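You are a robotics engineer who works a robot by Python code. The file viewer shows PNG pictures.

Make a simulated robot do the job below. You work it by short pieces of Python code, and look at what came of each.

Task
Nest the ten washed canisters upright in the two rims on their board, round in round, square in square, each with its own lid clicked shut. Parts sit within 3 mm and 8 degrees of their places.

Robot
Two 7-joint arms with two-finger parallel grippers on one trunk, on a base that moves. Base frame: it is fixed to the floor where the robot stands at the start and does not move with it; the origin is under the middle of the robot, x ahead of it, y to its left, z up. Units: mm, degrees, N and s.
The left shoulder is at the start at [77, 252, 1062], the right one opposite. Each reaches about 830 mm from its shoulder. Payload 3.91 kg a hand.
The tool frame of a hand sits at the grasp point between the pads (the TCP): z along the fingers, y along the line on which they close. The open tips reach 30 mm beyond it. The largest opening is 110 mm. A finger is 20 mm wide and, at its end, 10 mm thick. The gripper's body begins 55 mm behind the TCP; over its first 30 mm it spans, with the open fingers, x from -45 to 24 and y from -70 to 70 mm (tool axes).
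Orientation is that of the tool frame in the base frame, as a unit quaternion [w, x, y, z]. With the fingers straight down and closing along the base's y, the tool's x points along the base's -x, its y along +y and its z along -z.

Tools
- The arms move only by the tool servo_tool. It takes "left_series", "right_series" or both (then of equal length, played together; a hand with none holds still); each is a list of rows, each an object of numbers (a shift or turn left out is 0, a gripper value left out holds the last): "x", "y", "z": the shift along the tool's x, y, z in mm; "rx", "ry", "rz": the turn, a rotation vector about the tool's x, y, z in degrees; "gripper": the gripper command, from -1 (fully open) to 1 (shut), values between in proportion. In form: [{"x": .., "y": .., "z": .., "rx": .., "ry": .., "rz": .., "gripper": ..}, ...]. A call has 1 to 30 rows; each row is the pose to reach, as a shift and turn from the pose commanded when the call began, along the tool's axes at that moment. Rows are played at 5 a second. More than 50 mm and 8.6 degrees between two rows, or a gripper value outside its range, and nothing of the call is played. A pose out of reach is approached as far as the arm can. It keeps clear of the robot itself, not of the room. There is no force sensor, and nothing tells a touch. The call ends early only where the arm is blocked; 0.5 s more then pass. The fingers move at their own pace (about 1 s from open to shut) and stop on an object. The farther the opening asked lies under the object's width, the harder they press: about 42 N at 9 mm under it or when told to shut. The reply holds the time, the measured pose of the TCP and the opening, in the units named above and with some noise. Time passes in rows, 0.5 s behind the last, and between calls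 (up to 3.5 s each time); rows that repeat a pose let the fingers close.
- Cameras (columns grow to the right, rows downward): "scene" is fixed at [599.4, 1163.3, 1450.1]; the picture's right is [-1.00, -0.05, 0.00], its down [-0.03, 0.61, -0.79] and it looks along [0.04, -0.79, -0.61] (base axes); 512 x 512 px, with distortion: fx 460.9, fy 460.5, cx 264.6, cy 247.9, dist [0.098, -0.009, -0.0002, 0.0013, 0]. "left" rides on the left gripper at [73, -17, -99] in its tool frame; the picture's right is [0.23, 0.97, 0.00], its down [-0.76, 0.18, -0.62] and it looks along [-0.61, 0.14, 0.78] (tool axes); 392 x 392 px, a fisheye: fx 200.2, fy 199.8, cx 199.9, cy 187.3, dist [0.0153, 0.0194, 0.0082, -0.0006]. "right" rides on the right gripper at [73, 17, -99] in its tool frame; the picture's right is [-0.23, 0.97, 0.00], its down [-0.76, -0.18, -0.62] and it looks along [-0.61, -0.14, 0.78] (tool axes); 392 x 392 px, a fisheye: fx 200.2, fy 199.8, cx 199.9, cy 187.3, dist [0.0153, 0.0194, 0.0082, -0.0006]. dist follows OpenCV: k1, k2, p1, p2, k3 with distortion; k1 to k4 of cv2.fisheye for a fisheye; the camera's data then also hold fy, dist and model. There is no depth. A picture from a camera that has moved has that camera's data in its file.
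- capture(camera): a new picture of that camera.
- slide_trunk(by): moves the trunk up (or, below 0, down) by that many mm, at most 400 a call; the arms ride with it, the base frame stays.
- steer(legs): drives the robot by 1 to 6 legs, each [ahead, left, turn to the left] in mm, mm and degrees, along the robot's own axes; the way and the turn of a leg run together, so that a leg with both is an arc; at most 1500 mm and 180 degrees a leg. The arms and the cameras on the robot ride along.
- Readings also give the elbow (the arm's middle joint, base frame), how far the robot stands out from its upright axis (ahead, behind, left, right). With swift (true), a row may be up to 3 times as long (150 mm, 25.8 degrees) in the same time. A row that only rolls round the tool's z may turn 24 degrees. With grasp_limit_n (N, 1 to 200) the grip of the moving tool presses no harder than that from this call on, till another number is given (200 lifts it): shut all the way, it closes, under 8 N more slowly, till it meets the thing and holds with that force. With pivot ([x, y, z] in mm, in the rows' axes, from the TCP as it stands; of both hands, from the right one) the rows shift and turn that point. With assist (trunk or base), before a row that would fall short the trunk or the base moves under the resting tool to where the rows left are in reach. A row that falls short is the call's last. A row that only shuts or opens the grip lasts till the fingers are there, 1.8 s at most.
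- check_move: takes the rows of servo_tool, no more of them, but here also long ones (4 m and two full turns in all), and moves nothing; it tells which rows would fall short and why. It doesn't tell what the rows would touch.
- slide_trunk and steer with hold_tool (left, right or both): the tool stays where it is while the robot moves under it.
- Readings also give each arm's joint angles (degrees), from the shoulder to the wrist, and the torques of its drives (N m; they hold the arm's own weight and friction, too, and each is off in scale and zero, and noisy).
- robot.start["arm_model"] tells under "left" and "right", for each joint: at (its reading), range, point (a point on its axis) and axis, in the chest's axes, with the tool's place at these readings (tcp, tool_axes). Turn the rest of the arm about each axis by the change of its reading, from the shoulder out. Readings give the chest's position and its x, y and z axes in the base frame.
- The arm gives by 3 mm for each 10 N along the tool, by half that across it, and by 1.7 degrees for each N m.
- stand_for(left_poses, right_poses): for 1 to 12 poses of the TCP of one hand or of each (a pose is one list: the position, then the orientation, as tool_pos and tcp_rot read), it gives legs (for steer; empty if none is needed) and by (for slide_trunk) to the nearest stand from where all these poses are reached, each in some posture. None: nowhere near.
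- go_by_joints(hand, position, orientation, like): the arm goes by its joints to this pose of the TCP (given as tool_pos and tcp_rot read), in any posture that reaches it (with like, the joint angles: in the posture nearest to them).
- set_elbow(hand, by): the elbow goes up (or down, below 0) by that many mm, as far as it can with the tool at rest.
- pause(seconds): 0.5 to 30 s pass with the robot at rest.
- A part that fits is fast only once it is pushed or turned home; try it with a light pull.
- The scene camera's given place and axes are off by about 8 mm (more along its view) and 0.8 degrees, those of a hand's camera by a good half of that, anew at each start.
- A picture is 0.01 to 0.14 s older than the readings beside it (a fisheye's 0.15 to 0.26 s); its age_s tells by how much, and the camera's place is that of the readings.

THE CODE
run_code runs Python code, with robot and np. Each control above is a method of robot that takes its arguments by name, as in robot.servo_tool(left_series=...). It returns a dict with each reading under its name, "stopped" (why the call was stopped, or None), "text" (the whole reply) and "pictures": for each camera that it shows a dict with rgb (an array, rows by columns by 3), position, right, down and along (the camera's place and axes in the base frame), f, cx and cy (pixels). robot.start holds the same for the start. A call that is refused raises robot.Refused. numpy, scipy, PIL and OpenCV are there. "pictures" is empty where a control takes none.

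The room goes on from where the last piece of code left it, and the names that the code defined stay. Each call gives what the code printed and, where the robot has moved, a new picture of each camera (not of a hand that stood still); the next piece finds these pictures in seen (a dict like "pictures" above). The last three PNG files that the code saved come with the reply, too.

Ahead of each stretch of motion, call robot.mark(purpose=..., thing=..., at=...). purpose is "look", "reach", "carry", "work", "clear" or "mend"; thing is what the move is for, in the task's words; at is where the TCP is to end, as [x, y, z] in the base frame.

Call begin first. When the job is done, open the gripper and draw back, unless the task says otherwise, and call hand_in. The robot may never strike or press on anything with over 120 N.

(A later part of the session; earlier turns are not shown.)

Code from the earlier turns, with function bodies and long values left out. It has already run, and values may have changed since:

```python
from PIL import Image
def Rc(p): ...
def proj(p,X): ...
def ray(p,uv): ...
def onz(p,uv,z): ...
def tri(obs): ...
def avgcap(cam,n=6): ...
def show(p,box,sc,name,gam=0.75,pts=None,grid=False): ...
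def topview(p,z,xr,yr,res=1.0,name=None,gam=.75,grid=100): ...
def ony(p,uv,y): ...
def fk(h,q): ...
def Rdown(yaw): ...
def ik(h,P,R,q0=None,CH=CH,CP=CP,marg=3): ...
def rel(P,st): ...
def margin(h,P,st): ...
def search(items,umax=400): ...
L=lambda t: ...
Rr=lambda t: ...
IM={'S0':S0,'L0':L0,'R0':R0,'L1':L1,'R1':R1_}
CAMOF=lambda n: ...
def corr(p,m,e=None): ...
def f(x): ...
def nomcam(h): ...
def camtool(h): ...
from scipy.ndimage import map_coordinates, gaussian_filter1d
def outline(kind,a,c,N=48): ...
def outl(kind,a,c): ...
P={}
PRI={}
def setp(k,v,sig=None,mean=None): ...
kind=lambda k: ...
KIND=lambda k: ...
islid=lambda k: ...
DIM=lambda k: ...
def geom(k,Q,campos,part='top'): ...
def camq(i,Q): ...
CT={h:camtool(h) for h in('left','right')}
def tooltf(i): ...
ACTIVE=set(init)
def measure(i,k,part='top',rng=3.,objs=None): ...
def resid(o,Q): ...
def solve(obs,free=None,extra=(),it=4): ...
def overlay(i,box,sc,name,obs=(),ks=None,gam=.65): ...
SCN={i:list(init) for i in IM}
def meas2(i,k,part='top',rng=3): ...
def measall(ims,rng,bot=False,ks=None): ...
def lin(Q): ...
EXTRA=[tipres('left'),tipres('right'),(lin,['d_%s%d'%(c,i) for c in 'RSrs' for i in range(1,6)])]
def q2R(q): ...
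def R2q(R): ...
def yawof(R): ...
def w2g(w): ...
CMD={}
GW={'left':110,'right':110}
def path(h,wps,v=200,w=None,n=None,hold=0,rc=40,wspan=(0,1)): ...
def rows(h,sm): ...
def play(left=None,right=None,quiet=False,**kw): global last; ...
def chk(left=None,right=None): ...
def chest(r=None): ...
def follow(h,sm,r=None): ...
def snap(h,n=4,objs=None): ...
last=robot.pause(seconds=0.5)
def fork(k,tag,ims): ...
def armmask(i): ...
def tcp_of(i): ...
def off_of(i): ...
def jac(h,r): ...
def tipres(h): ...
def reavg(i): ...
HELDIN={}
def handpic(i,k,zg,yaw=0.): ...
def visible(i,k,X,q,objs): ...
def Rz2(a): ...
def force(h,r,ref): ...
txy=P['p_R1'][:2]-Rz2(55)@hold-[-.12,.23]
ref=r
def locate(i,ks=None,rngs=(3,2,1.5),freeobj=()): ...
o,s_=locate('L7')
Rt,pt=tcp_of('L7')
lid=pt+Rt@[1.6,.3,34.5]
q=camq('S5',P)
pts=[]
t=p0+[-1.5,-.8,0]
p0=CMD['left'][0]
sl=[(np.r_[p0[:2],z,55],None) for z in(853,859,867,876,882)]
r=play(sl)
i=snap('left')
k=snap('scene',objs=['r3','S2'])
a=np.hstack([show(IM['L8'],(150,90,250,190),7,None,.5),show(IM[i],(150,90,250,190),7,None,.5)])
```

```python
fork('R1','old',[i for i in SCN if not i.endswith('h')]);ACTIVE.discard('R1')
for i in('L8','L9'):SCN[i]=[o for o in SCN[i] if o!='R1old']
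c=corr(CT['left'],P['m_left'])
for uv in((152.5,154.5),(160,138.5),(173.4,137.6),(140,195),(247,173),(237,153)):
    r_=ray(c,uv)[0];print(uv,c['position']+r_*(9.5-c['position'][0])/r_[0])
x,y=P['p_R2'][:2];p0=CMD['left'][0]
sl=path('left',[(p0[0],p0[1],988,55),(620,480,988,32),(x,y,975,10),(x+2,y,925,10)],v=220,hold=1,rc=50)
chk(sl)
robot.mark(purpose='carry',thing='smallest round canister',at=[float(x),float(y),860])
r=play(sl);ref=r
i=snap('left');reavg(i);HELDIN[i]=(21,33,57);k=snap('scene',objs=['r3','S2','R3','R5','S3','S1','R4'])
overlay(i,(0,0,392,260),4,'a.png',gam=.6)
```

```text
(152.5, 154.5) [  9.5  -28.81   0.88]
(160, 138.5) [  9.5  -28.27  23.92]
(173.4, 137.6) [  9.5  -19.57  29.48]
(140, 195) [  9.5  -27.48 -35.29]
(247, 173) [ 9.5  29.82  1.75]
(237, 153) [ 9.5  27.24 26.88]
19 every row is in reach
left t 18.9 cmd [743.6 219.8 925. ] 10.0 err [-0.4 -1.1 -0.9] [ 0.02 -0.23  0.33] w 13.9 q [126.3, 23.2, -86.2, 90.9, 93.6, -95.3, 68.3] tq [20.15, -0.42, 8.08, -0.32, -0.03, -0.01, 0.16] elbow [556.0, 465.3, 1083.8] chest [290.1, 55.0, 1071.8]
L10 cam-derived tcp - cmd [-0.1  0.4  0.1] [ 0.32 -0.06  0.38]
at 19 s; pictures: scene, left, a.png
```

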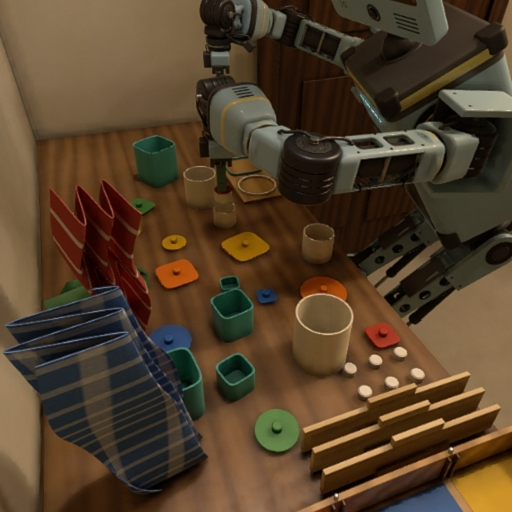

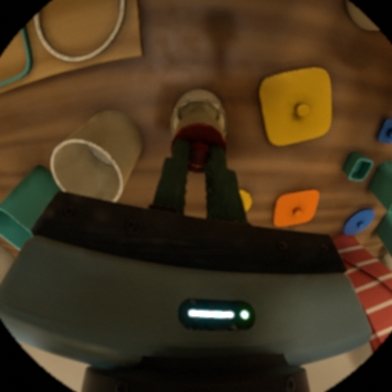

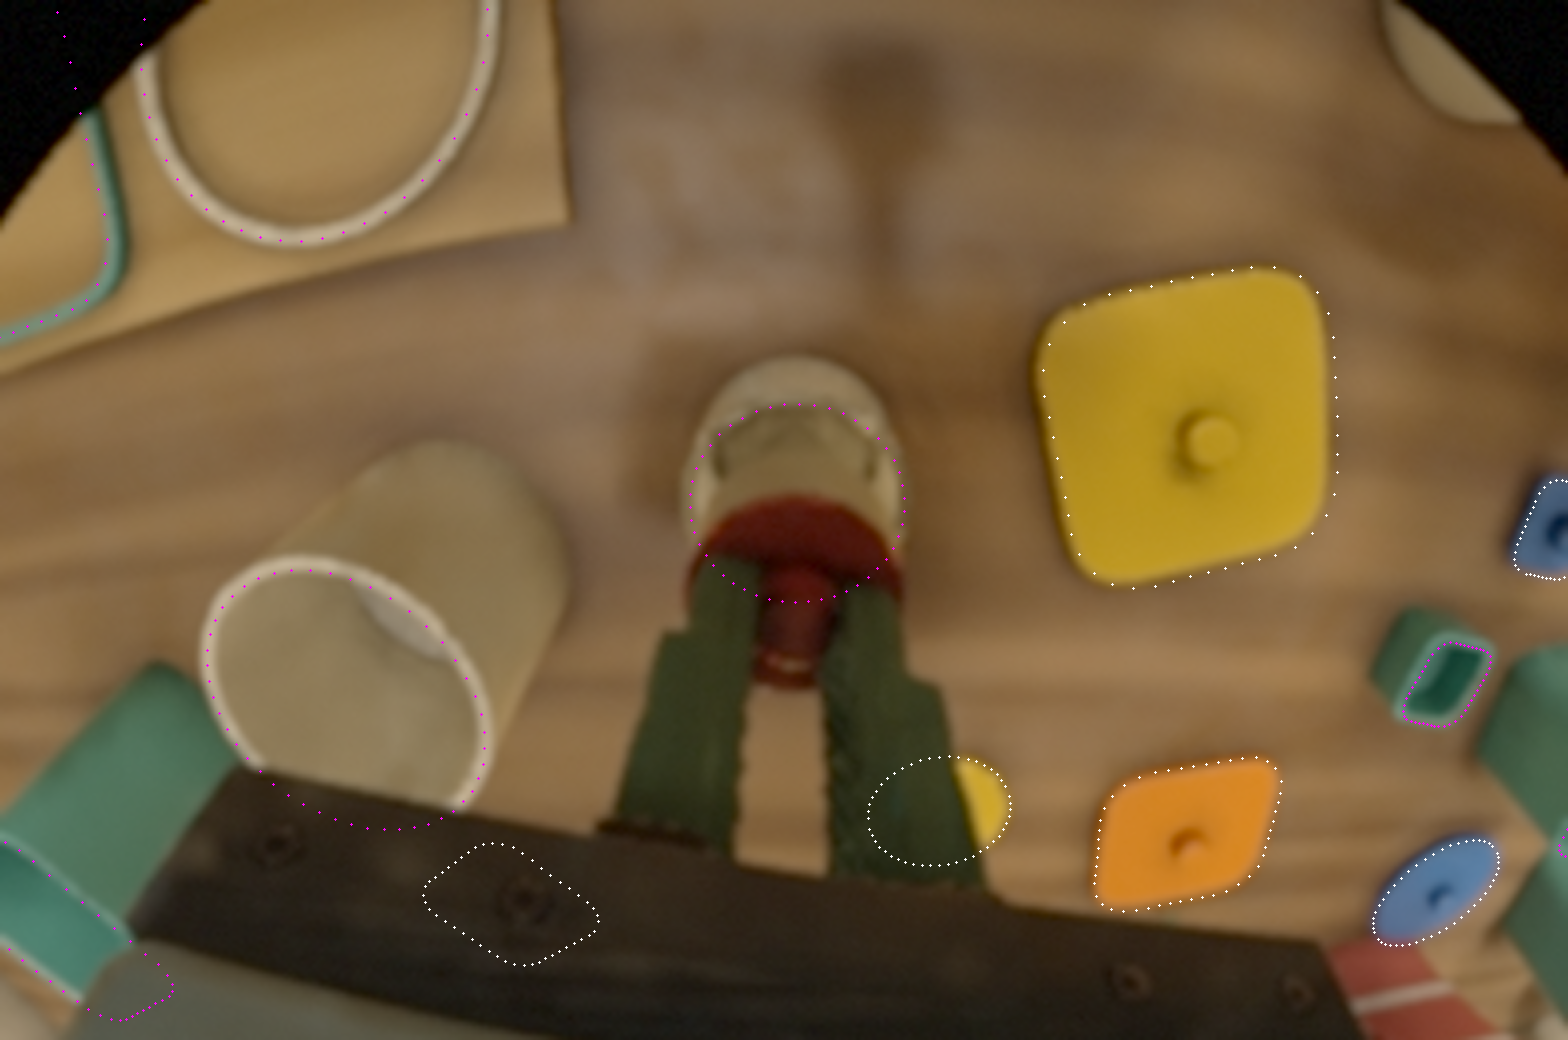

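```python
use=['S0','L0','R0','L1','R1','L4','R4','S3','L5','L6','S4','L7','L10']
SCN['S4']=[o for o in SCN['S4']]
locate('L10')
for rng in(2,1.5):
    obs=measall(use,rng,True);sd=solve(obs,extra=EXTRA,it=2)
for kk in sorted(sd):
    if kk[0] in 'gmw' or kk in('e_L10','d_R2','p_R2','d_r2','p_r2'):print(kk,P[kk],sd[kk])
Rt,pt=tcp_of('L10');print(pt,off_of('L10'))
c=corr(CT['left'],P['m_left']);t=np.linspace(0,2*np.pi,48)
ring=lambda x,y,z,r:np.stack([x+r*np.cos(t),y+r*np.sin(t),z+0*t],1)
a=[show(IM[i],(160,80,240,180),9,None,.5,[(proj(c,ring(2.1,.3,33,20.9)),(255,255,255)),(proj(c,ring(2.1,.3,56.5,20.9)),(0,255,255))]+([(o['uv'],(255,0,255)) for o in obs if o['i']==i])) for i in('L9','L10')]
Image.fromarray(np.hstack(a)).save('a.png')
```

```text
d_R2 [25.97  8.   39.97] [0.08 3.   0.32]
d_r2 [27.16 10.    0.  ] [0.17 3.   0.01]
e_L10 [0.24 0.61 1.46 0.07 0.06 0.03] [0.4  0.38 0.34 0.08 0.06 0.05]
g [801.23 805.67   2.05   3.2 ] [1.29 1.28 0.25 0.28]
gap [0.75] [0.39]
m_left [ 1.13  4.07  1.56 -0.48 -0.41  0.23] [0.27 0.35 1.21 0.08 0.06 0.06]
m_right [-0.84  0.54 -2.87  0.06  0.19 -0.19] [0.42 0.48 1.2  0.12 0.11 0.09]
m_scene [11.27 -1.24 -2.35  0.06  0.08  1.06] [1.15 1.38 1.29 0.05 0.06 0.05]
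p_R2 [741.43 219.46   0.     0.  ] [0.75 0.42 0.01 0.01]
p_r2 [842.53 322.5   -0.    -0.  ] [0.87 0.55 0.01 0.01]
wt [9.41] [0.18]
[743.72 220.01 926.17] (array([0.14, 0.18, 1.17]), array([ 0.14, -0.23,  0.35]))
at 19 s; pictures: a.png
```

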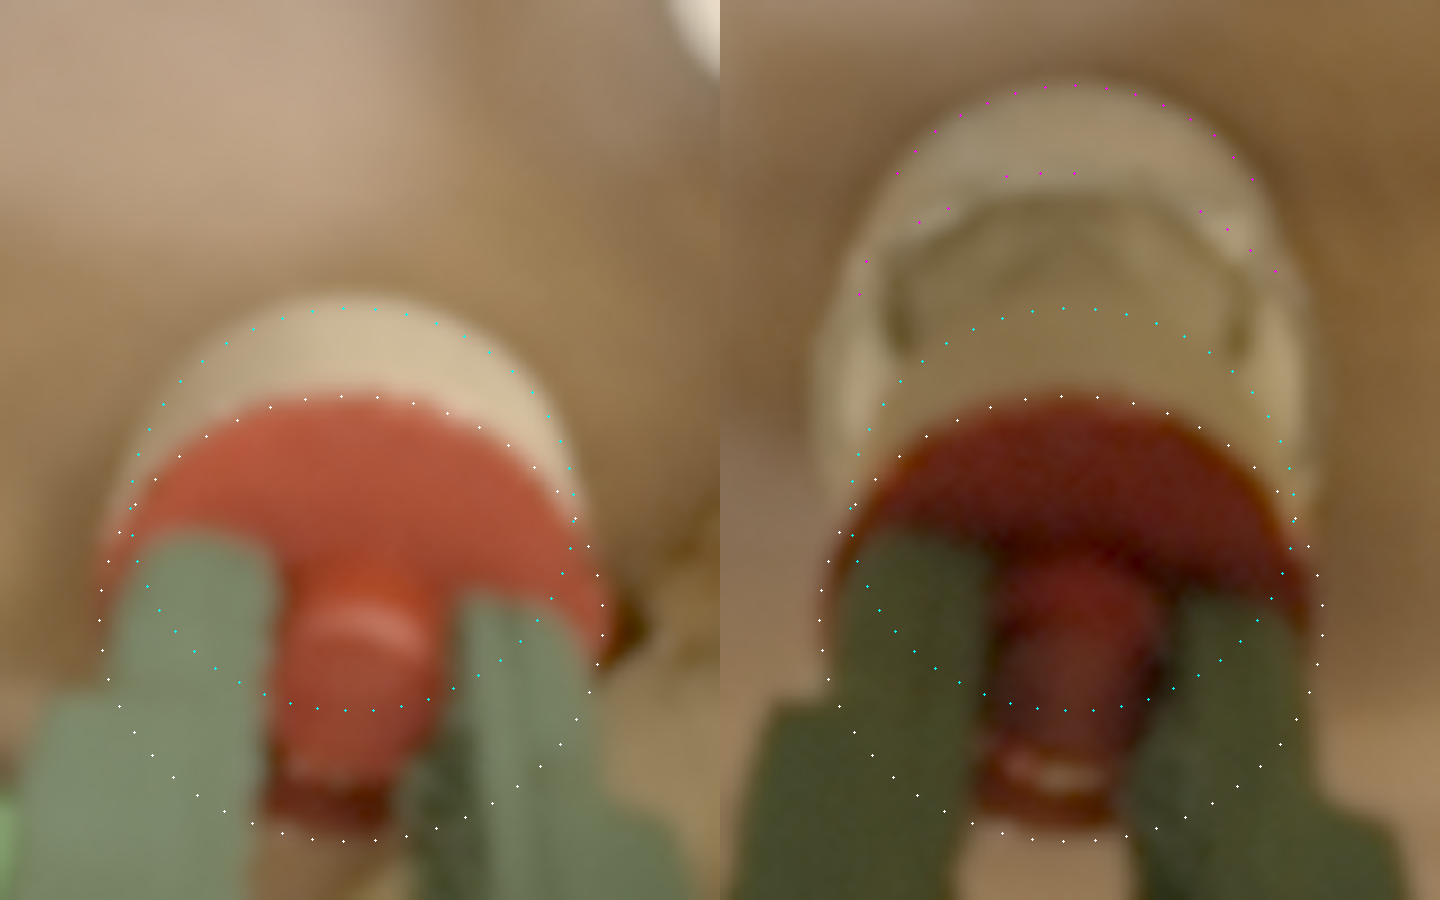

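```python
p0=CMD['left'][0];t=p0+[0.1,-.5,0]
sl=path('left',[(t[0],t[1],865,10)],v=80,hold=1)
r=play(sl);print('F',force('left',r,ref));ref=r
i=snap('left');reavg(i);HELDIN[i]=(21,33,57)
o,s_=locate(i);print(P['e_'+i],[(a['k'],a['part'],len(a['idx']),round(float(np.mean(resid(a,P))*.6),2)) for a in o])
Rt,pt=tcp_of(i);print('tcp',pt,off_of(i));print('held - R2',(pt+Rt@[2.6,.3,50])[:2]-P['p_R2'][:2])
overlay(i,(140,80,260,200),9,'a.png',o,gam=.5)
```

```text
left t 20.6 cmd [743.7 219.3 865. ] 10.0 err [-1.9  0.1  0.8] [ 0.01 -0.11 -0.02] w 13.9 q [120.5, 23.7, -88.6, 92.1, 88.2, -90.8, 68.3] tq [19.93, -0.69, 8.09, 0.36, -0.08, 0.06, 0.14] elbow [557.0, 465.2, 1049.9] chest [290.1, 55.0, 1071.8]
F [ 1.26  0.52 -0.14]
L11 cam-derived tcp - cmd [-1.4  0.5  0.8] [ 0.24 -0.11 -0.1 ]
[-0.15  0.44  0.11  0.03  0.07  0.03] [('rimR', 'top', 16, -0.07), ('R4', 'bot', 18, -0.3), ('S1', 'top', 26, 0.17), ('S1', 'bot', 22, -0.07), ('R2', 'top', 11, -0.01), ('R2', 'bot', 16, -0.31), ('s5', 'top', 25, 0.37), ('r4', 'top', 15, -0.04), ('s4', 'top', 10, 0.16)]
tcp [742.   219.93 865.92] (array([-1.68,  0.6 ,  0.92]), array([ 0.07, -0.17, -0.08]))
held - R2 [-1.91  0.38]
at 21 s; pictures: scene, left, a.png
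```

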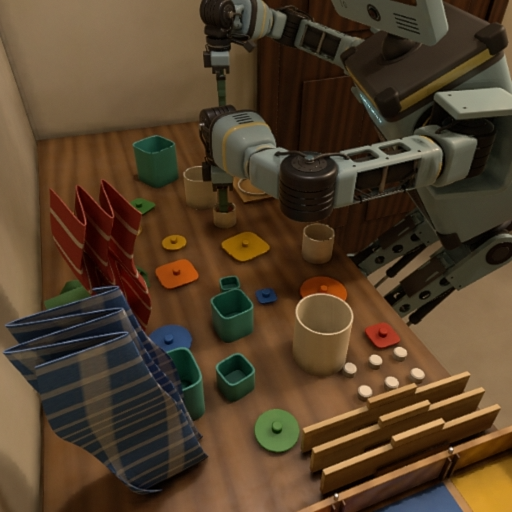

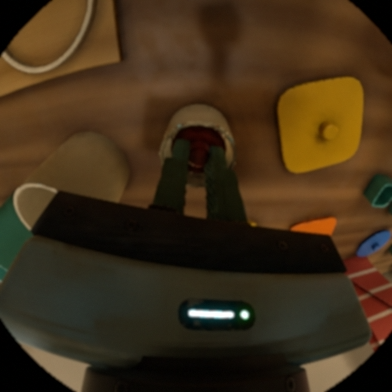

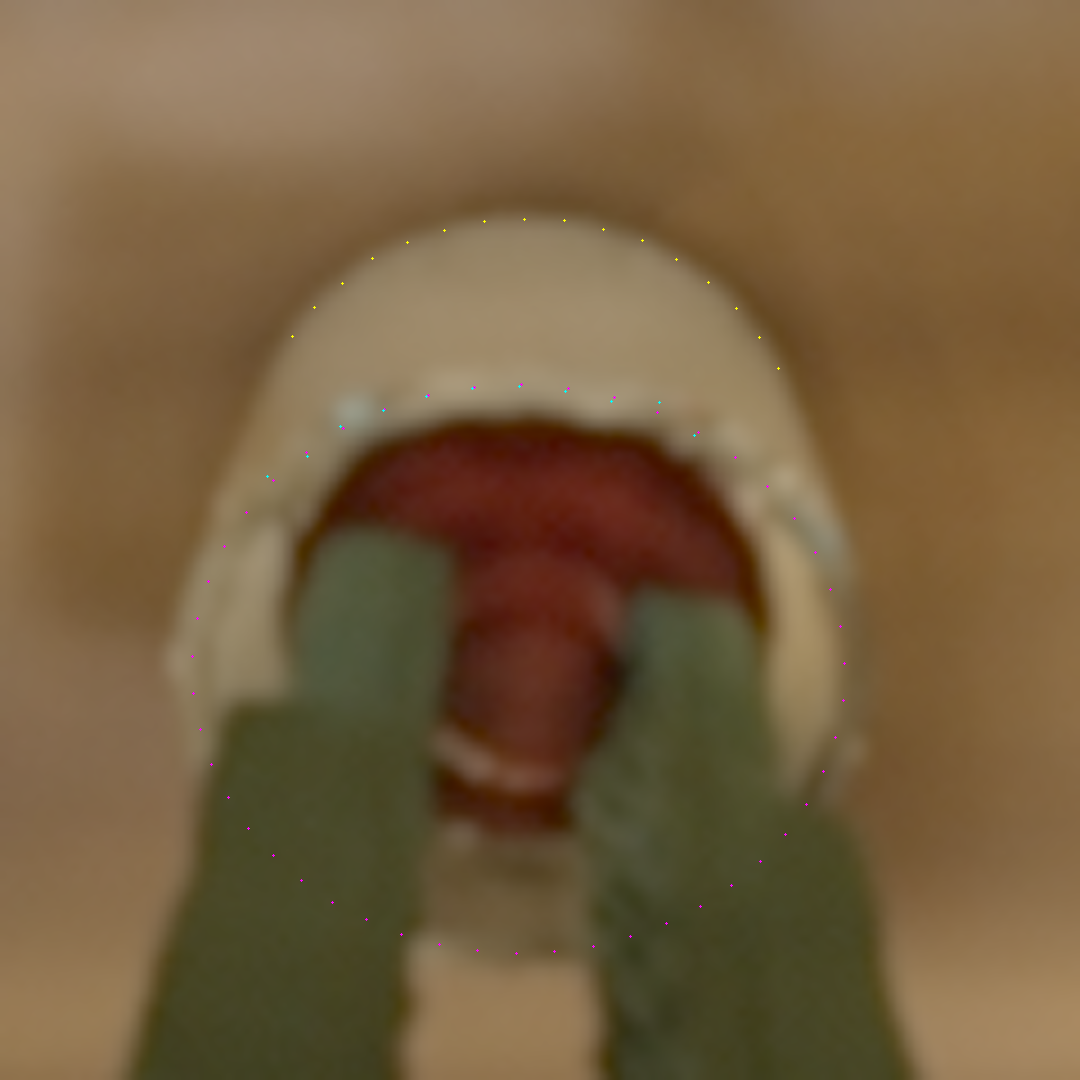

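```python
p0=CMD['left'][0];t=p0+[1.8,-.4,0]
sl=[(np.r_[t[:2],z,10],None) for z in(863.5,861,858.3)]
r=play(sl);print('F',force('left',r,ref))
i=snap('left');reavg(i);HELDIN[i]=(21,33,57)
o,s_=locate(i);print(P['e_'+i])
Rt,pt=tcp_of(i);print('tcp',pt,off_of(i));print('held - R2',(pt+Rt@[2.6,.3,50])[:2]-P['p_R2'][:2])
overlay(i,(140,80,260,200),9,'a.png',o,gam=.5)
```

```text
left t 21.4 cmd [745.5 218.9 858.3] 10.0 err [ 0.5 -0.3  1.8] [ 0.01 -0.11 -0.13] w 13.9 q [120.0, 23.3, -88.7, 91.3, 87.8, -90.5, 67.9] tq [18.65, 0.43, 6.76, 0.74, -0.28, 0.19, 0.15] elbow [557.9, 465.5, 1050.7] chest [289.6, 55.0, 1071.9]
F [ 1.19 -1.84  2.51]
L12 cam-derived tcp - cmd [-1.8  0.2  3.2] [ 0.21 -0.14 -0.07]
[-0.81  0.32  0.5  -0.01  0.02  0.01]
tcp [744.05 219.12 861.28] (array([-1.43,  0.19,  2.98]), array([ 0.09, -0.12, -0.1 ]))
held - R2 [ 0.11 -0.41]
at 21 s; pictures: scene, left, a.png
```

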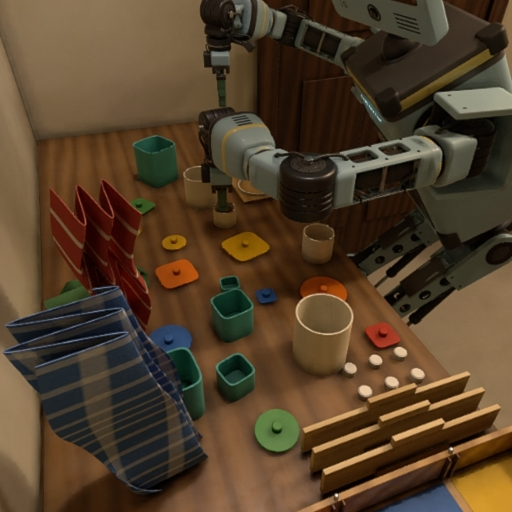

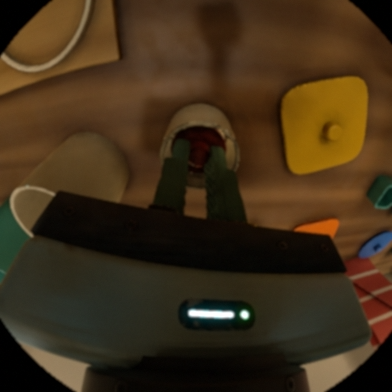

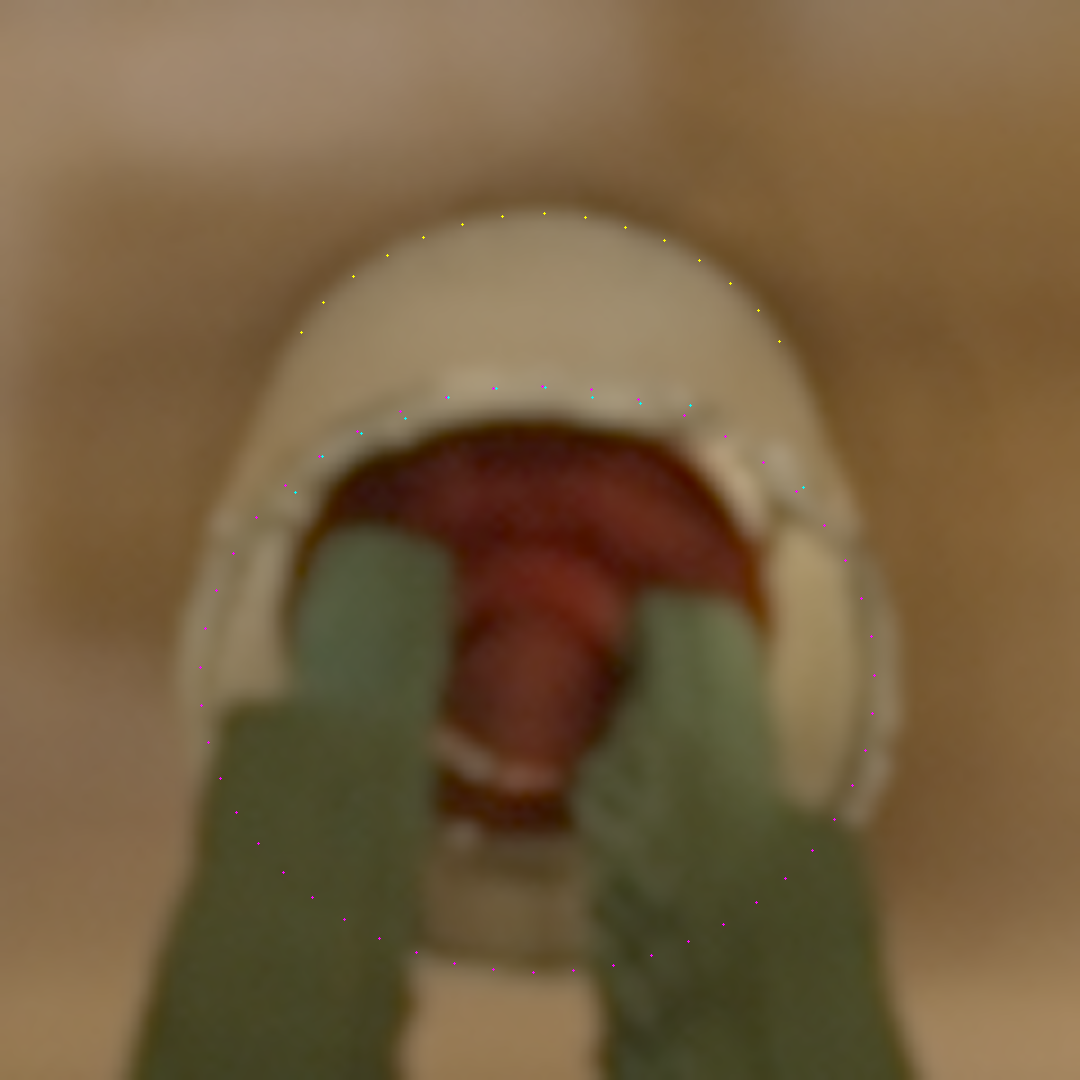

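```python
p0=CMD['left'][0];x,y=P['p_r2'][:2]
robot.mark(purpose='clear',thing='smallest round canister',at=[float(p0[0]),float(p0[1]),900])
sl=[(np.r_[p0,10],19.5)]
r=play(sl)
robot.mark(purpose='reach',thing='lid of the second round canister',at=[float(x),float(y),841])
sl=path('left',[(p0[0],p0[1],915,10),(x,y,905,10),(x,y,872,10)],v=170,hold=1,rc=28,w=30,wspan=(.4,.8))
r=play(sl);ref=r
i=snap('left');reavg(i);k=snap('scene',objs=['r3','S2','R3','R5','S3','S1','R4'])
o,s_=locate(i,freeobj=['r2']);print(P['e_'+i],P['p_r2'],off_of(i))
overlay(i,(0,0,392,260),4,'a.png',o,gam=.6);show(IM[k],(195,180,255,240),12,'b.png')
```

```text
left t 22.2 cmd [745.5 218.9 858.3] 10.0 err [ 0.6 -0.5  1.8] [ 0.01 -0.11 -0.13] w 19.5 q [120.1, 23.3, -88.7, 91.4, 87.8, -90.5, 67.9] tq [17.95, 0.11, 6.55, 0.62, -0.03, 0.11, 0.18] elbow [557.9, 465.5, 1050.7] chest [289.8, 55.0, 1071.8]
left t 24.5 cmd [842.5 322.5 872. ] 10.0 err [ 0.4 -1.3  1.3] [-0.01  0.11 -0.13] w 29.3 q [121.7, 20.9, -87.1, 61.4, 88.1, -92.0, 40.2] tq [23.89, 0.26, 7.0, 0.8, -0.06, -0.08, 0.22] elbow [565.0, 450.8, 1054.1] chest [290.2, 55.6, 1067.8]
L13 cam-derived tcp - cmd [ 1.4 -0.5 -0.1] [ 0.13  0.14 -0.18]
[-0.64 -0.74  0.7  -0.03 -0.07  0.09] [843.32 321.33   0.     0.  ] (array([ 0.12, -1.51,  1.25]), array([ 0.05,  0.16, -0.04]))
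at 25 s; pictures: scene, left, a.png, b.png
```

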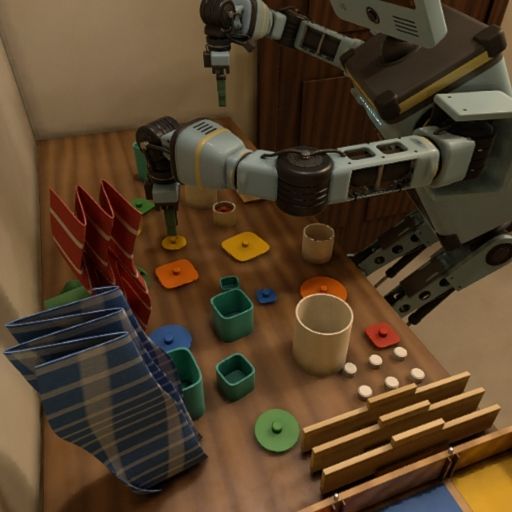

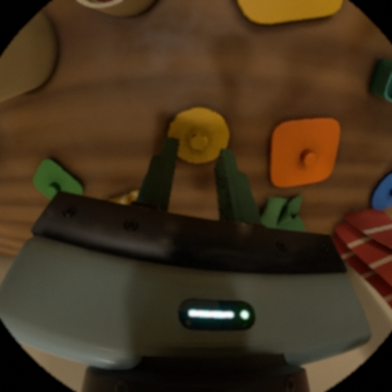

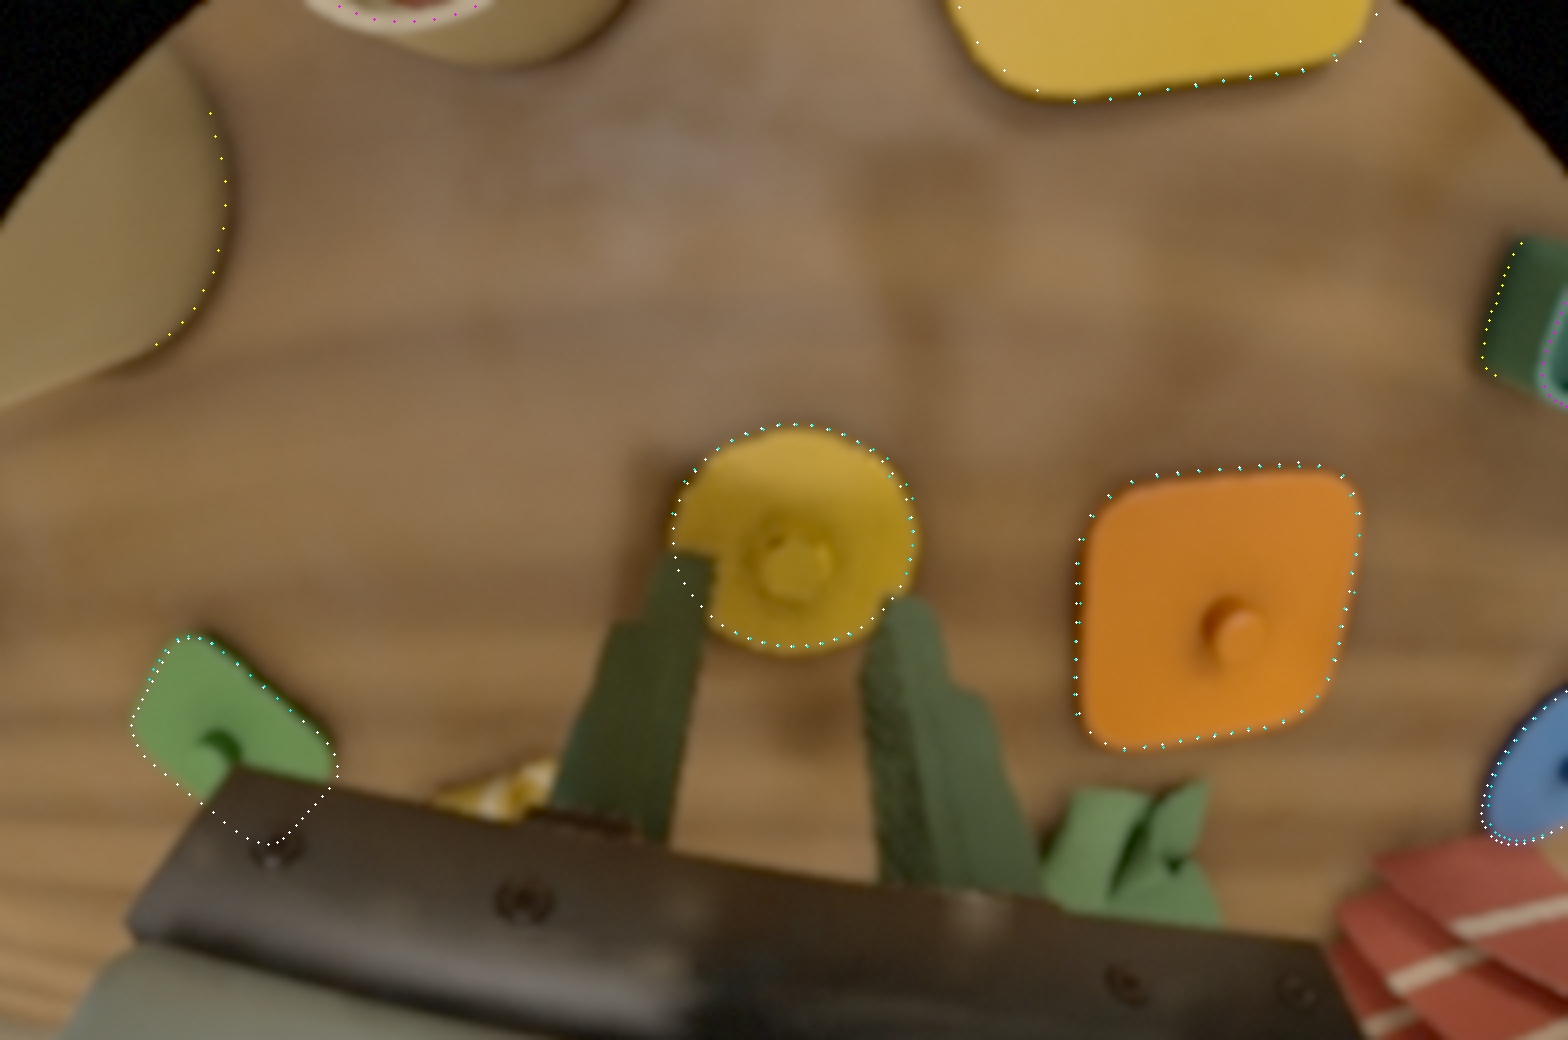

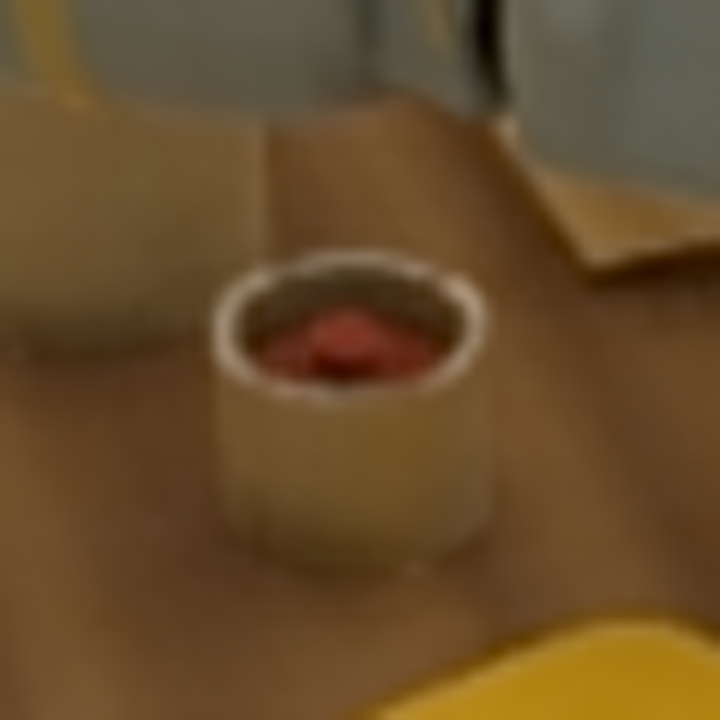

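```python
print('knob',onz(camq(i,P),[(198.8,141.3)],818))
def grasp(h,i,xy,z=841.,yaw=None,thing=''):
    e,er=off_of(i);yw=CMD[h][1] if yaw is None else yaw
    tg=np.r_[xy,z]-e
    sl=path(h,[(*tg,yw)],v=100);sl+=[(sl[-1][0],GW[h]),(sl[-1][0],0)]
    robot.mark(purpose='reach',thing=thing,at=[float(xy[0]),float(xy[1]),float(z)])
    ref=last;r=play(**{h:sl});print('F',force(h,r,ref));return r
r=grasp('left',i,P['p_r2'][:2]+[.5,0],thing='lid of the second round canister')
ig=snap('left');reavg(ig);HELDIN[ig]=(27,33,40)
fork('r2','old',[a for a in SCN if not a.endswith('h') and a!=ig]);ACTIVE.discard('r2');SCN[ig]=list(ACTIVE)
o,s_=locate(ig);print('tcp',tcp_of(ig)[1]);ZGR=tcp_of(ig)[1][2]
if 12<r['left_width']<17:
    x,y=P['p_R2'][:2];p0=CMD['left'][0]
    sl=path('left',[(p0[0],p0[1],925,10),(x,y,945,10),(x+1,y,915,10)],v=170,hold=1,rc=30)
    robot.mark(purpose='carry',thing='lid of the second round canister',at=[float(x),float(y),877])
    r=play(sl);ref=r
    i=snap('left');reavg(i);HELDIN[i]=(27,33,40)
    o,s_=locate(i);print(P['e_'+i],off_of(i))
    a=np.hstack([overlay(ig,(150,80,250,200),7,None,gam=.5),overlay(i,(150,80,250,200),7,None,o,gam=.5)]);Image.fromarray(a).save('a.png')
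```

```text
knob [[843.29 322.37 818.  ]]
left t 26.2 cmd [843.7 322.8 839.8] 10.0 err [-0.5 -0.4  1.3] [-0.01  0.11 -0.13] w 14.4 q [119.2, 20.7, -88.9, 60.7, 87.4, -88.6, 39.7] tq [23.91, 0.42, 6.9, 0.66, -0.06, -0.02, 0.19] elbow [564.3, 449.3, 1039.4] chest [289.9, 55.4, 1068.4]
F [-0.33 -0.28  0.15]
L14 cam-derived tcp - cmd [0.1 0.4 2. ] [ 0.15  0.05 -0.16]
tcp [843.78 321.75 840.26]
left t 28.5 cmd [742.4 219.5 915. ] 10.0 err [-0.6 -0.2 -0.1] [-0.01  0.11 -0.13] w 14.4 q [124.7, 23.5, -85.2, 91.9, 92.4, -95.7, 68.4] tq [20.14, -0.53, 8.18, 0.14, -0.13, 0.1, 0.22] elbow [557.9, 465.2, 1072.9] chest [290.0, 54.6, 1068.5]
L15 cam-derived tcp - cmd [-0.4 -0.4 -0.5] [ 0.07  0.13 -0.12]
[-2.01 -0.3   5.54  0.02 -0.02 -0.01] (array([-2.49, -0.51,  5.25]), array([ 0.06,  0.11, -0.12]))
at 29 s; pictures: scene, left, a.png
```

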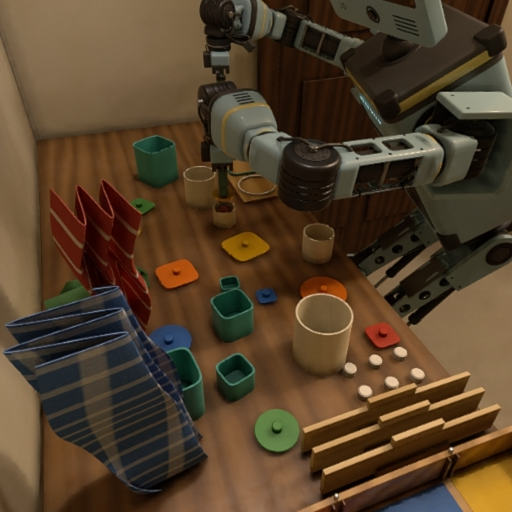

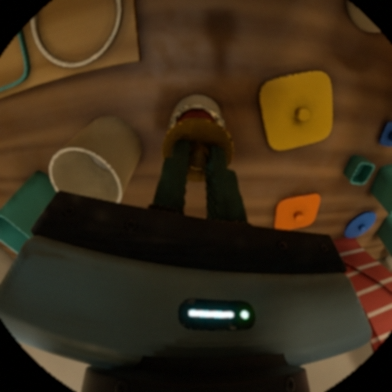

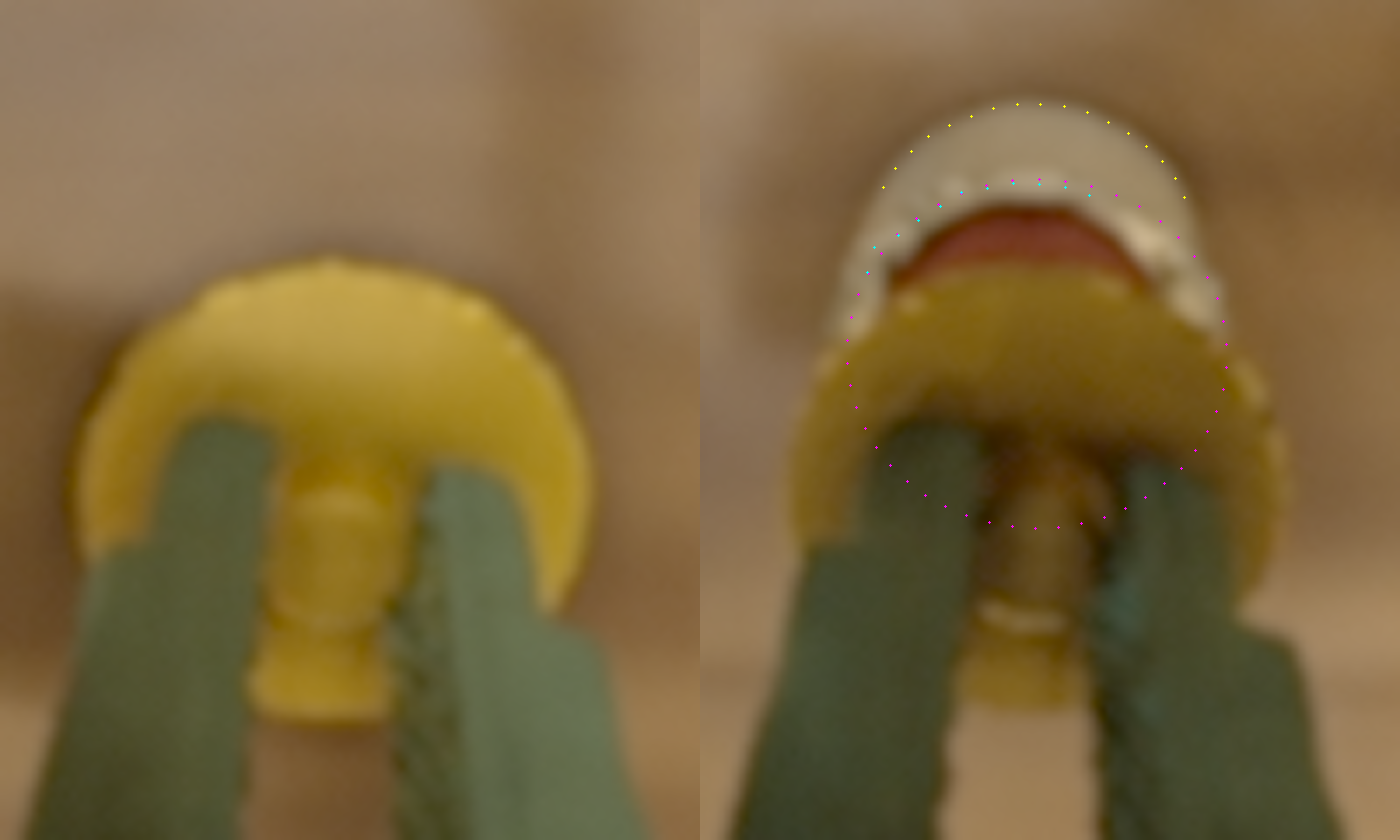

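```python
def path(h,wps,v=200,w=None,n=None,hold=0,rc=40,wspan=(0,1)):
    p0,y0=CMD[h];W=np.array([list(p0)+[y0]]+[list(a) for a in wps],float)
    pts=[W[0]]
    for j in range(1,len(W)-1):
        a,b,c=W[j-1],W[j],W[j+1];la=np.linalg.norm((b-a)[:3]);lc=np.linalg.norm((c-b)[:3])
        r_=min(rc,(.5 if j>1 else .8)*la,(.5 if j<len(W)-2 else .8)*lc) if min(la,lc)>1e-6 else 0
        A=b+(a-b)*r_/max(la,1e-6);C=b+(c-b)*r_/max(lc,1e-6)
        for t in np.linspace(0,1,9):pts.append((1-t)**2*A+2*t*(1-t)*b+t*t*C)
    pts.append(W[-1]);pts=np.array(pts)
    ds=np.maximum(np.linalg.norm(np.diff(pts[:,:3],axis=0),axis=1),abs(np.diff(pts[:,3]))*v/38)+1e-9
    S=np.r_[0,np.cumsum(ds)];Lg=S[-1]
    def prof(n):
        k=np.arange(n)+.5;return np.minimum(1,np.minimum((k+.25)/2.25,(n-k)/3.))
    if n is None:
        n=3
        while Lg*prof(n).max()/prof(n).sum()>v*.2:n+=1
    vel=prof(n);sv=np.cumsum(vel)/vel.sum()*Lg
    out=np.stack([np.interp(sv,S,pts[:,c]) for c in range(4)],1)
    fr=np.clip(((np.arange(n)+1)/n-wspan[0])/(wspan[1]-wspan[0]),0,1)
    ws=[None]*n if w is None else list(GW[h]+(w-GW[h])*fr)
    return [(o,ww) for o,ww in zip(out,ws)]+[(out[-1],ws[-1])]*hold
def inhand(i,k,ztop,yaw=0.):
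    """lid centre in the hand (forward, left, turn), with its top ztop below the TCP; apparent size left free"""
    j,kh=handpic(i,k,P['g'][1]+ztop,yaw);d0=P['d_'+k].copy();pr=PRI['d_'+k]
    setp('p_'+kh,[0,0,yaw,0],[5,2,10 if kind(k)=='s' else .01,.01]);setp('d_'+k,d0,[1,1.5,.01])
    for rng in(4,3,2):
        o=measall([j],rng);s_=solve(o,free=lambda a:a in('p_'+kh,'d_'+k))
    res=P['p_'+kh][:3].copy();print('in hand',i,res,s_['p_'+kh][:3],'size',P['d_'+k][:2],len(o[0]['idx']),round(np.std(resid(o[0],P))*.6,2))
    img=overlay(j,(120,60,280,220),5,None,o,gam=.5);P['d_'+k]=d0;PRI['d_'+k]=pr
    return res,img
a1,im1=inhand('L14','r2',33.5);a2,im2=inhand('L15','r2',33.5);a3,im3=inhand('L6','r1',33.)
Image.fromarray(np.hstack([im1,im2])).save('a.png')
```

```text
in hand L14 [-0.53  0.11 -0.  ] [0.22 0.2  0.01] size [27. 10.] 25 0.64
in hand L15 [ 0.89 -0.03 -0.  ] [0.2  0.16 0.01] size [26.91 10.  ] 24 0.59
in hand L6 [-2.4   0.23 -0.  ] [0.19 0.21 0.01] size [20.55  8.  ] 20 0.23
at 29 s; pictures: a.png
```

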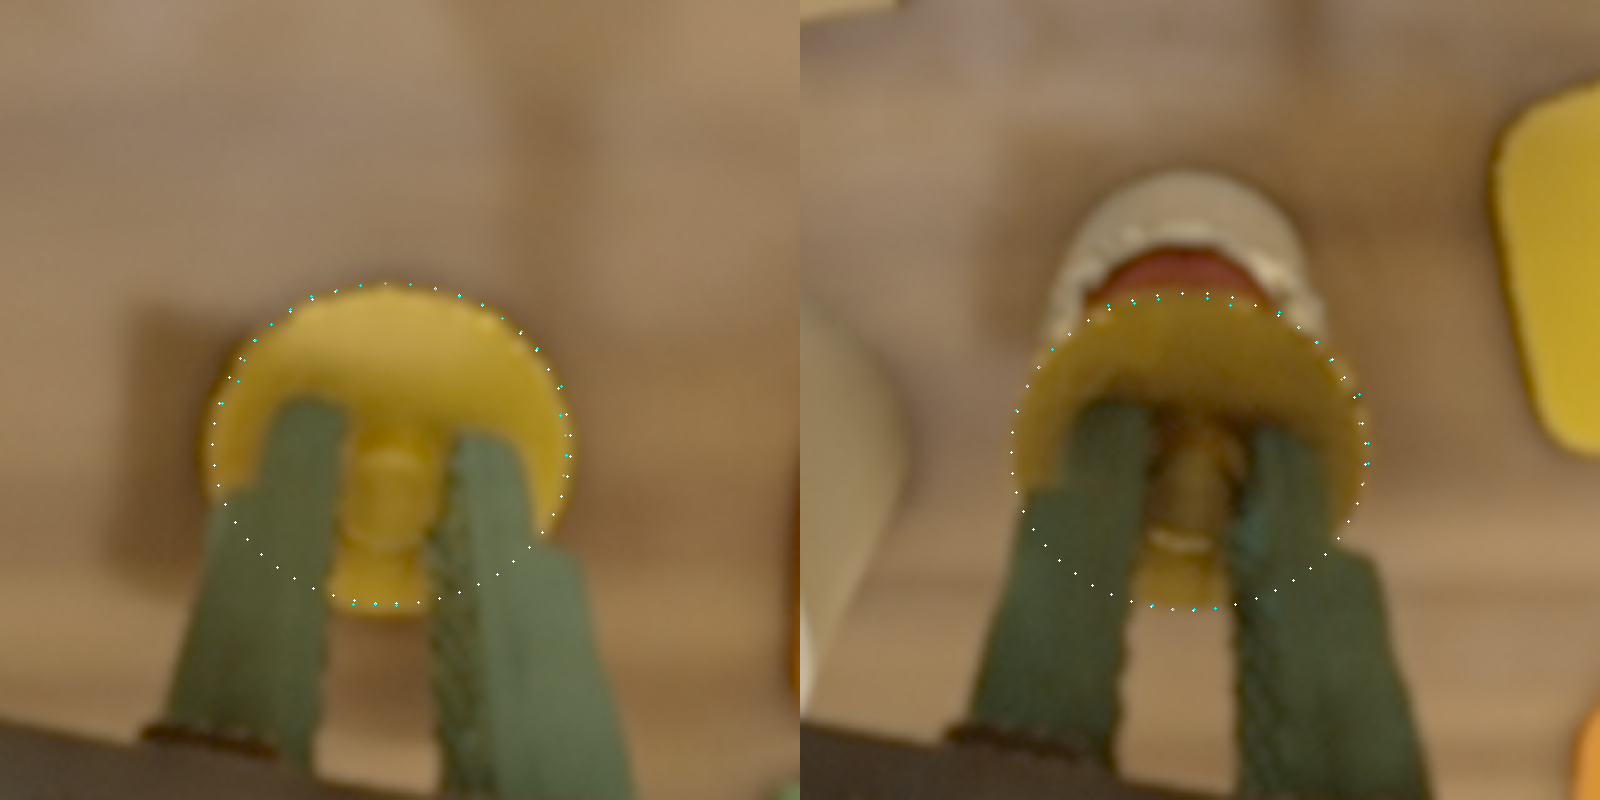

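```python
import inspect
_measure0=measure
def measure(i,k,part='top',rng=3.,objs=None):
    if not(islid(k) or part=='bot'):return _measure0(i,k,part,rng,objs)
    q=camq(i,P);X,n,face=geom(k,P,q['position'],part)
    ok=visible(i,k,X,q,objs if objs is not None else SCN[i])
    if part=='bot':
        dv=q['position'][:2]-X[:,:2];ok&=((dv*n[:,:2]).sum(1)>np.maximum(8,.1*np.linalg.norm(dv,axis=1)))
    if ok.sum()<5:return None
    tg=np.cross([0,0,1],n);uv=proj(q,X);tt=proj(q,X+.1*tg)-uv;tt/=np.linalg.norm(tt,axis=1)[:,None];nn=np.stack([tt[:,1],-tt[:,0]],1)
    nn*=np.sign(((proj(q,X+.1*n)-uv)*nn).sum(1))[:,None]
    st=.25;sv=np.arange(-rng-4,rng+4+1e-6,st);img=np.asarray(IM[i]['rgb'],float);prof=0
    for dt in(-1,0,1):
        G=uv[:,None]+nn[:,None]*sv[None,:,None]+dt*tt[:,None]
        prof=prof+np.stack([map_coordinates(img[...,c],[G[...,1],G[...,0]],order=1,mode='nearest') for c in range(3)],-1)/3
    Y=prof@[.299,.587,.114];F=np.stack([Y*1.0,.55*(prof[...,2]-Y),.7*(prof[...,0]-Y)],-1)
    dF=-gaussian_filter1d(F,.7/st,axis=1,order=1)/st
    a=max(2,rng*.8);ci=F[:,(sv<-a)&(sv>-a-1.5)].mean(1);co=F[:,(sv>a)&(sv<a+1.5)].mean(1);w=ci-co;w/=np.linalg.norm(w,axis=1)[:,None]+1e-6
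    sc=(dF*w[:,None]).sum(-1)
    m=abs(sv)<=rng;s2=sc[:,m];j=s2.argmax(1);ar=np.arange(len(j));pk=s2[ar,j]
    ok&=(j>0)&(j<s2.shape[1]-1);j=np.clip(j,1,s2.shape[1]-2)
    off=sv[m][j]+st*.5*(s2[ar,j-1]-s2[ar,j+1])/np.minimum(s2[ar,j-1]-2*s2[ar,j]+s2[ar,j+1],-1e-9)
    if ok.sum()<5:return None
    ok&=pk>.3*np.median(pk[ok])
    if ok.sum()<5:return None
    return dict(i=i,k=k,part=part,idx=np.where(ok)[0],uv=(uv+nn*off[:,None])[ok],nn=nn[ok])
for i_ in('L10','L11','L12','L13'):SCN[i_]=[('r2old' if o=='r2' else o) for o in SCN[i_]]
use=['S0','L0','R0','L1','R1','L4','R4','S3','L5','L6','S4','L7','L10','L11','L13','L14']
for i_ in('L6','L7','L10','L11','L13','L15'):PRI['e_'+i_][1][:3]=[1.2,1.2,2]
for rng in(2.5,2,1.5):
    obs=measall(use,rng,True);sd=solve(obs,extra=EXTRA,it=2)
print(np.sqrt(np.mean(np.concatenate([resid(o,P) for o in obs])**2))*.6)
for kk in sorted(sd):
    if kk[0] in 'gmwde' or kk in('p_R2',):print(kk,P[kk],sd[kk])
a1,im1=inhand('L14','r2',33.);a2,im2=inhand('L15','r2',33.);a3,im3=inhand('L6','r1',32.5)
Image.fromarray(np.hstack([im1,im2])).save('a.png')
overlay('L13',(0,0,392,260),4,'b.png',obs,gam=.6)
```

```text
0.21114777559503398
d_R1 [19.48  6.   22.51] [0.09 3.   0.34]
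d_R2 [25.94  8.   42.51] [0.07 3.   0.28]
d_R3 [32.37 10.   62.51] [0.08 3.   0.29]
d_R4 [38.83 12.   82.61] [0.09 3.   0.3 ]
d_R5 [ 45.45  14.   103.11] [0.12 3.   0.36]
d_S1 [18.02  9.64 23.03] [0.1  0.55 0.27]
d_S2 [24.47 12.02 43.03] [0.08 0.4  0.26]
d_S3 [30.92 14.89 63.07] [0.1  0.54 0.28]
d_S4 [37.36 17.13 83.05] [0.17 1.03 0.33]
d_S5 [ 43.83  18.92 103.06] [0.27 1.66 0.46]
d_r1 [20.66  8.    0.  ] [0.08 3.   0.01]
d_r2 [27.43 10.    0.  ] [0.1  3.   0.01]
d_r3 [33.39 12.    0.  ] [0.11 3.   0.01]
d_r4 [40.19 14.    0.  ] [0.16 3.   0.01]
d_r5 [46.81 16.    0.  ] [0.14 3.   0.01]
d_rimR [50.48 10.   18.26] [0.1  3.   0.35]
d_rimS [48.86 22.93 19.1 ] [0.14 0.64 0.39]
d_s1 [19.34  9.93  0.  ] [0.13 0.68 0.01]
d_s2 [25.55 13.05  0.  ] [0.2  1.11 0.01]
d_s3 [32.25 14.36  0.  ] [0.28 1.29 0.01]
d_s4 [38.87 18.56  0.  ] [0.11 0.43 0.01]
d_s5 [45.43 21.66  0.  ] [0.1  0.37 0.01]
e_L0 [ 0.29  0.78 -0.75  0.07  0.   -0.03] [0.46 0.41 0.43 0.07 0.06 0.05]
e_L1 [-1.12 -0.93  1.16 -0.04  0.01 -0.02] [0.39 0.37 0.35 0.07 0.05 0.04]
e_L10 [ 0.39  0.63  2.14 -0.01  0.01  0.01] [0.41 0.38 0.36 0.07 0.06 0.05]
e_L11 [-0.15  0.45  0.25  0.04  0.03 -0.03] [0.39 0.36 0.37 0.08 0.06 0.05]
e_L13 [-0.03 -0.05  1.11 -0.02 -0.02 -0.01] [0.46 0.42 0.39 0.09 0.07 0.06]
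e_L14 [ 0.67 -0.12 -0.95 -0.02  0.05 -0.04] [0.42 0.4  0.38 0.09 0.07 0.08]
e_L4 [ 0.63 -0.03 -0.06  0.03  0.01  0.04] [0.38 0.37 0.36 0.08 0.06 0.05]
e_L5 [-0.02 -0.03  0.14 -0.03  0.01  0.08] [0.41 0.45 0.4  0.09 0.08 0.07]
e_L6 [ 0.68  0.39  0.27 -0.03 -0.08 -0.02] [0.63 0.66 0.51 0.08 0.06 0.07]
e_L7 [ 0.53  0.14  0.23 -0.   -0.05  0.02] [0.64 0.65 0.52 0.08 0.07 0.08]
e_R0 [ 0.04 -0.32 -0.25  0.    0.07  0.01] [0.63 0.64 0.64 0.09 0.08 0.09]
e_R1 [-1.21 -0.55  0.62 -0.06 -0.06  0.01] [0.49 0.47 0.5  0.08 0.08 0.08]
e_R4 [ 0.41  0.7  -0.53  0.02  0.01 -0.05] [0.54 0.53 0.55 0.09 0.08 0.08]
e_S0 [-0.  0. -0.  0. -0.  0.] [0.01 0.01 0.01 0.   0.   0.  ]
e_S3 [-0. -0.  0. -0. -0. -0.] [0.01 0.01 0.01 0.   0.   0.  ]
e_S4 [ 0.  0.  0. -0.  0. -0.] [0.01 0.01 0.01 0.   0.   0.  ]
g [799.38 807.26   0.95   2.29] [1.24 1.22 0.18 0.25]
gap [0.83] [0.39]
m_left [ 1.11  3.65  1.05 -0.29 -0.42  0.16] [0.26 0.32 1.2  0.06 0.06 0.06]
m_right [-1.07  0.54 -2.95  0.07  0.11 -0.14] [0.4  0.46 1.18 0.12 0.1  0.09]
m_scene [11.23 -1.92 -0.35  0.06  0.07  1.02] [1.26 1.33 1.41 0.04 0.06 0.05]
p_R2 [741.29 219.48   0.    -0.  ] [0.7  0.38 0.01 0.01]
wt [9.45] [0.18]
in hand L14 [0.47 0.08 0.  ] [0.18 0.15 0.01] size [27.53 10.  ] 27 0.28
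in hand L15 [ 0.43 -1.61  0.  ] [0.23 0.22 0.01] size [27.31 10.  ] 21 0.55
in hand L6 [-2.81  0.08  0.  ] [0.17 0.22 0.01] size [20.67  8.  ] 21 0.34
at 29 s; pictures: a.png, b.png
```

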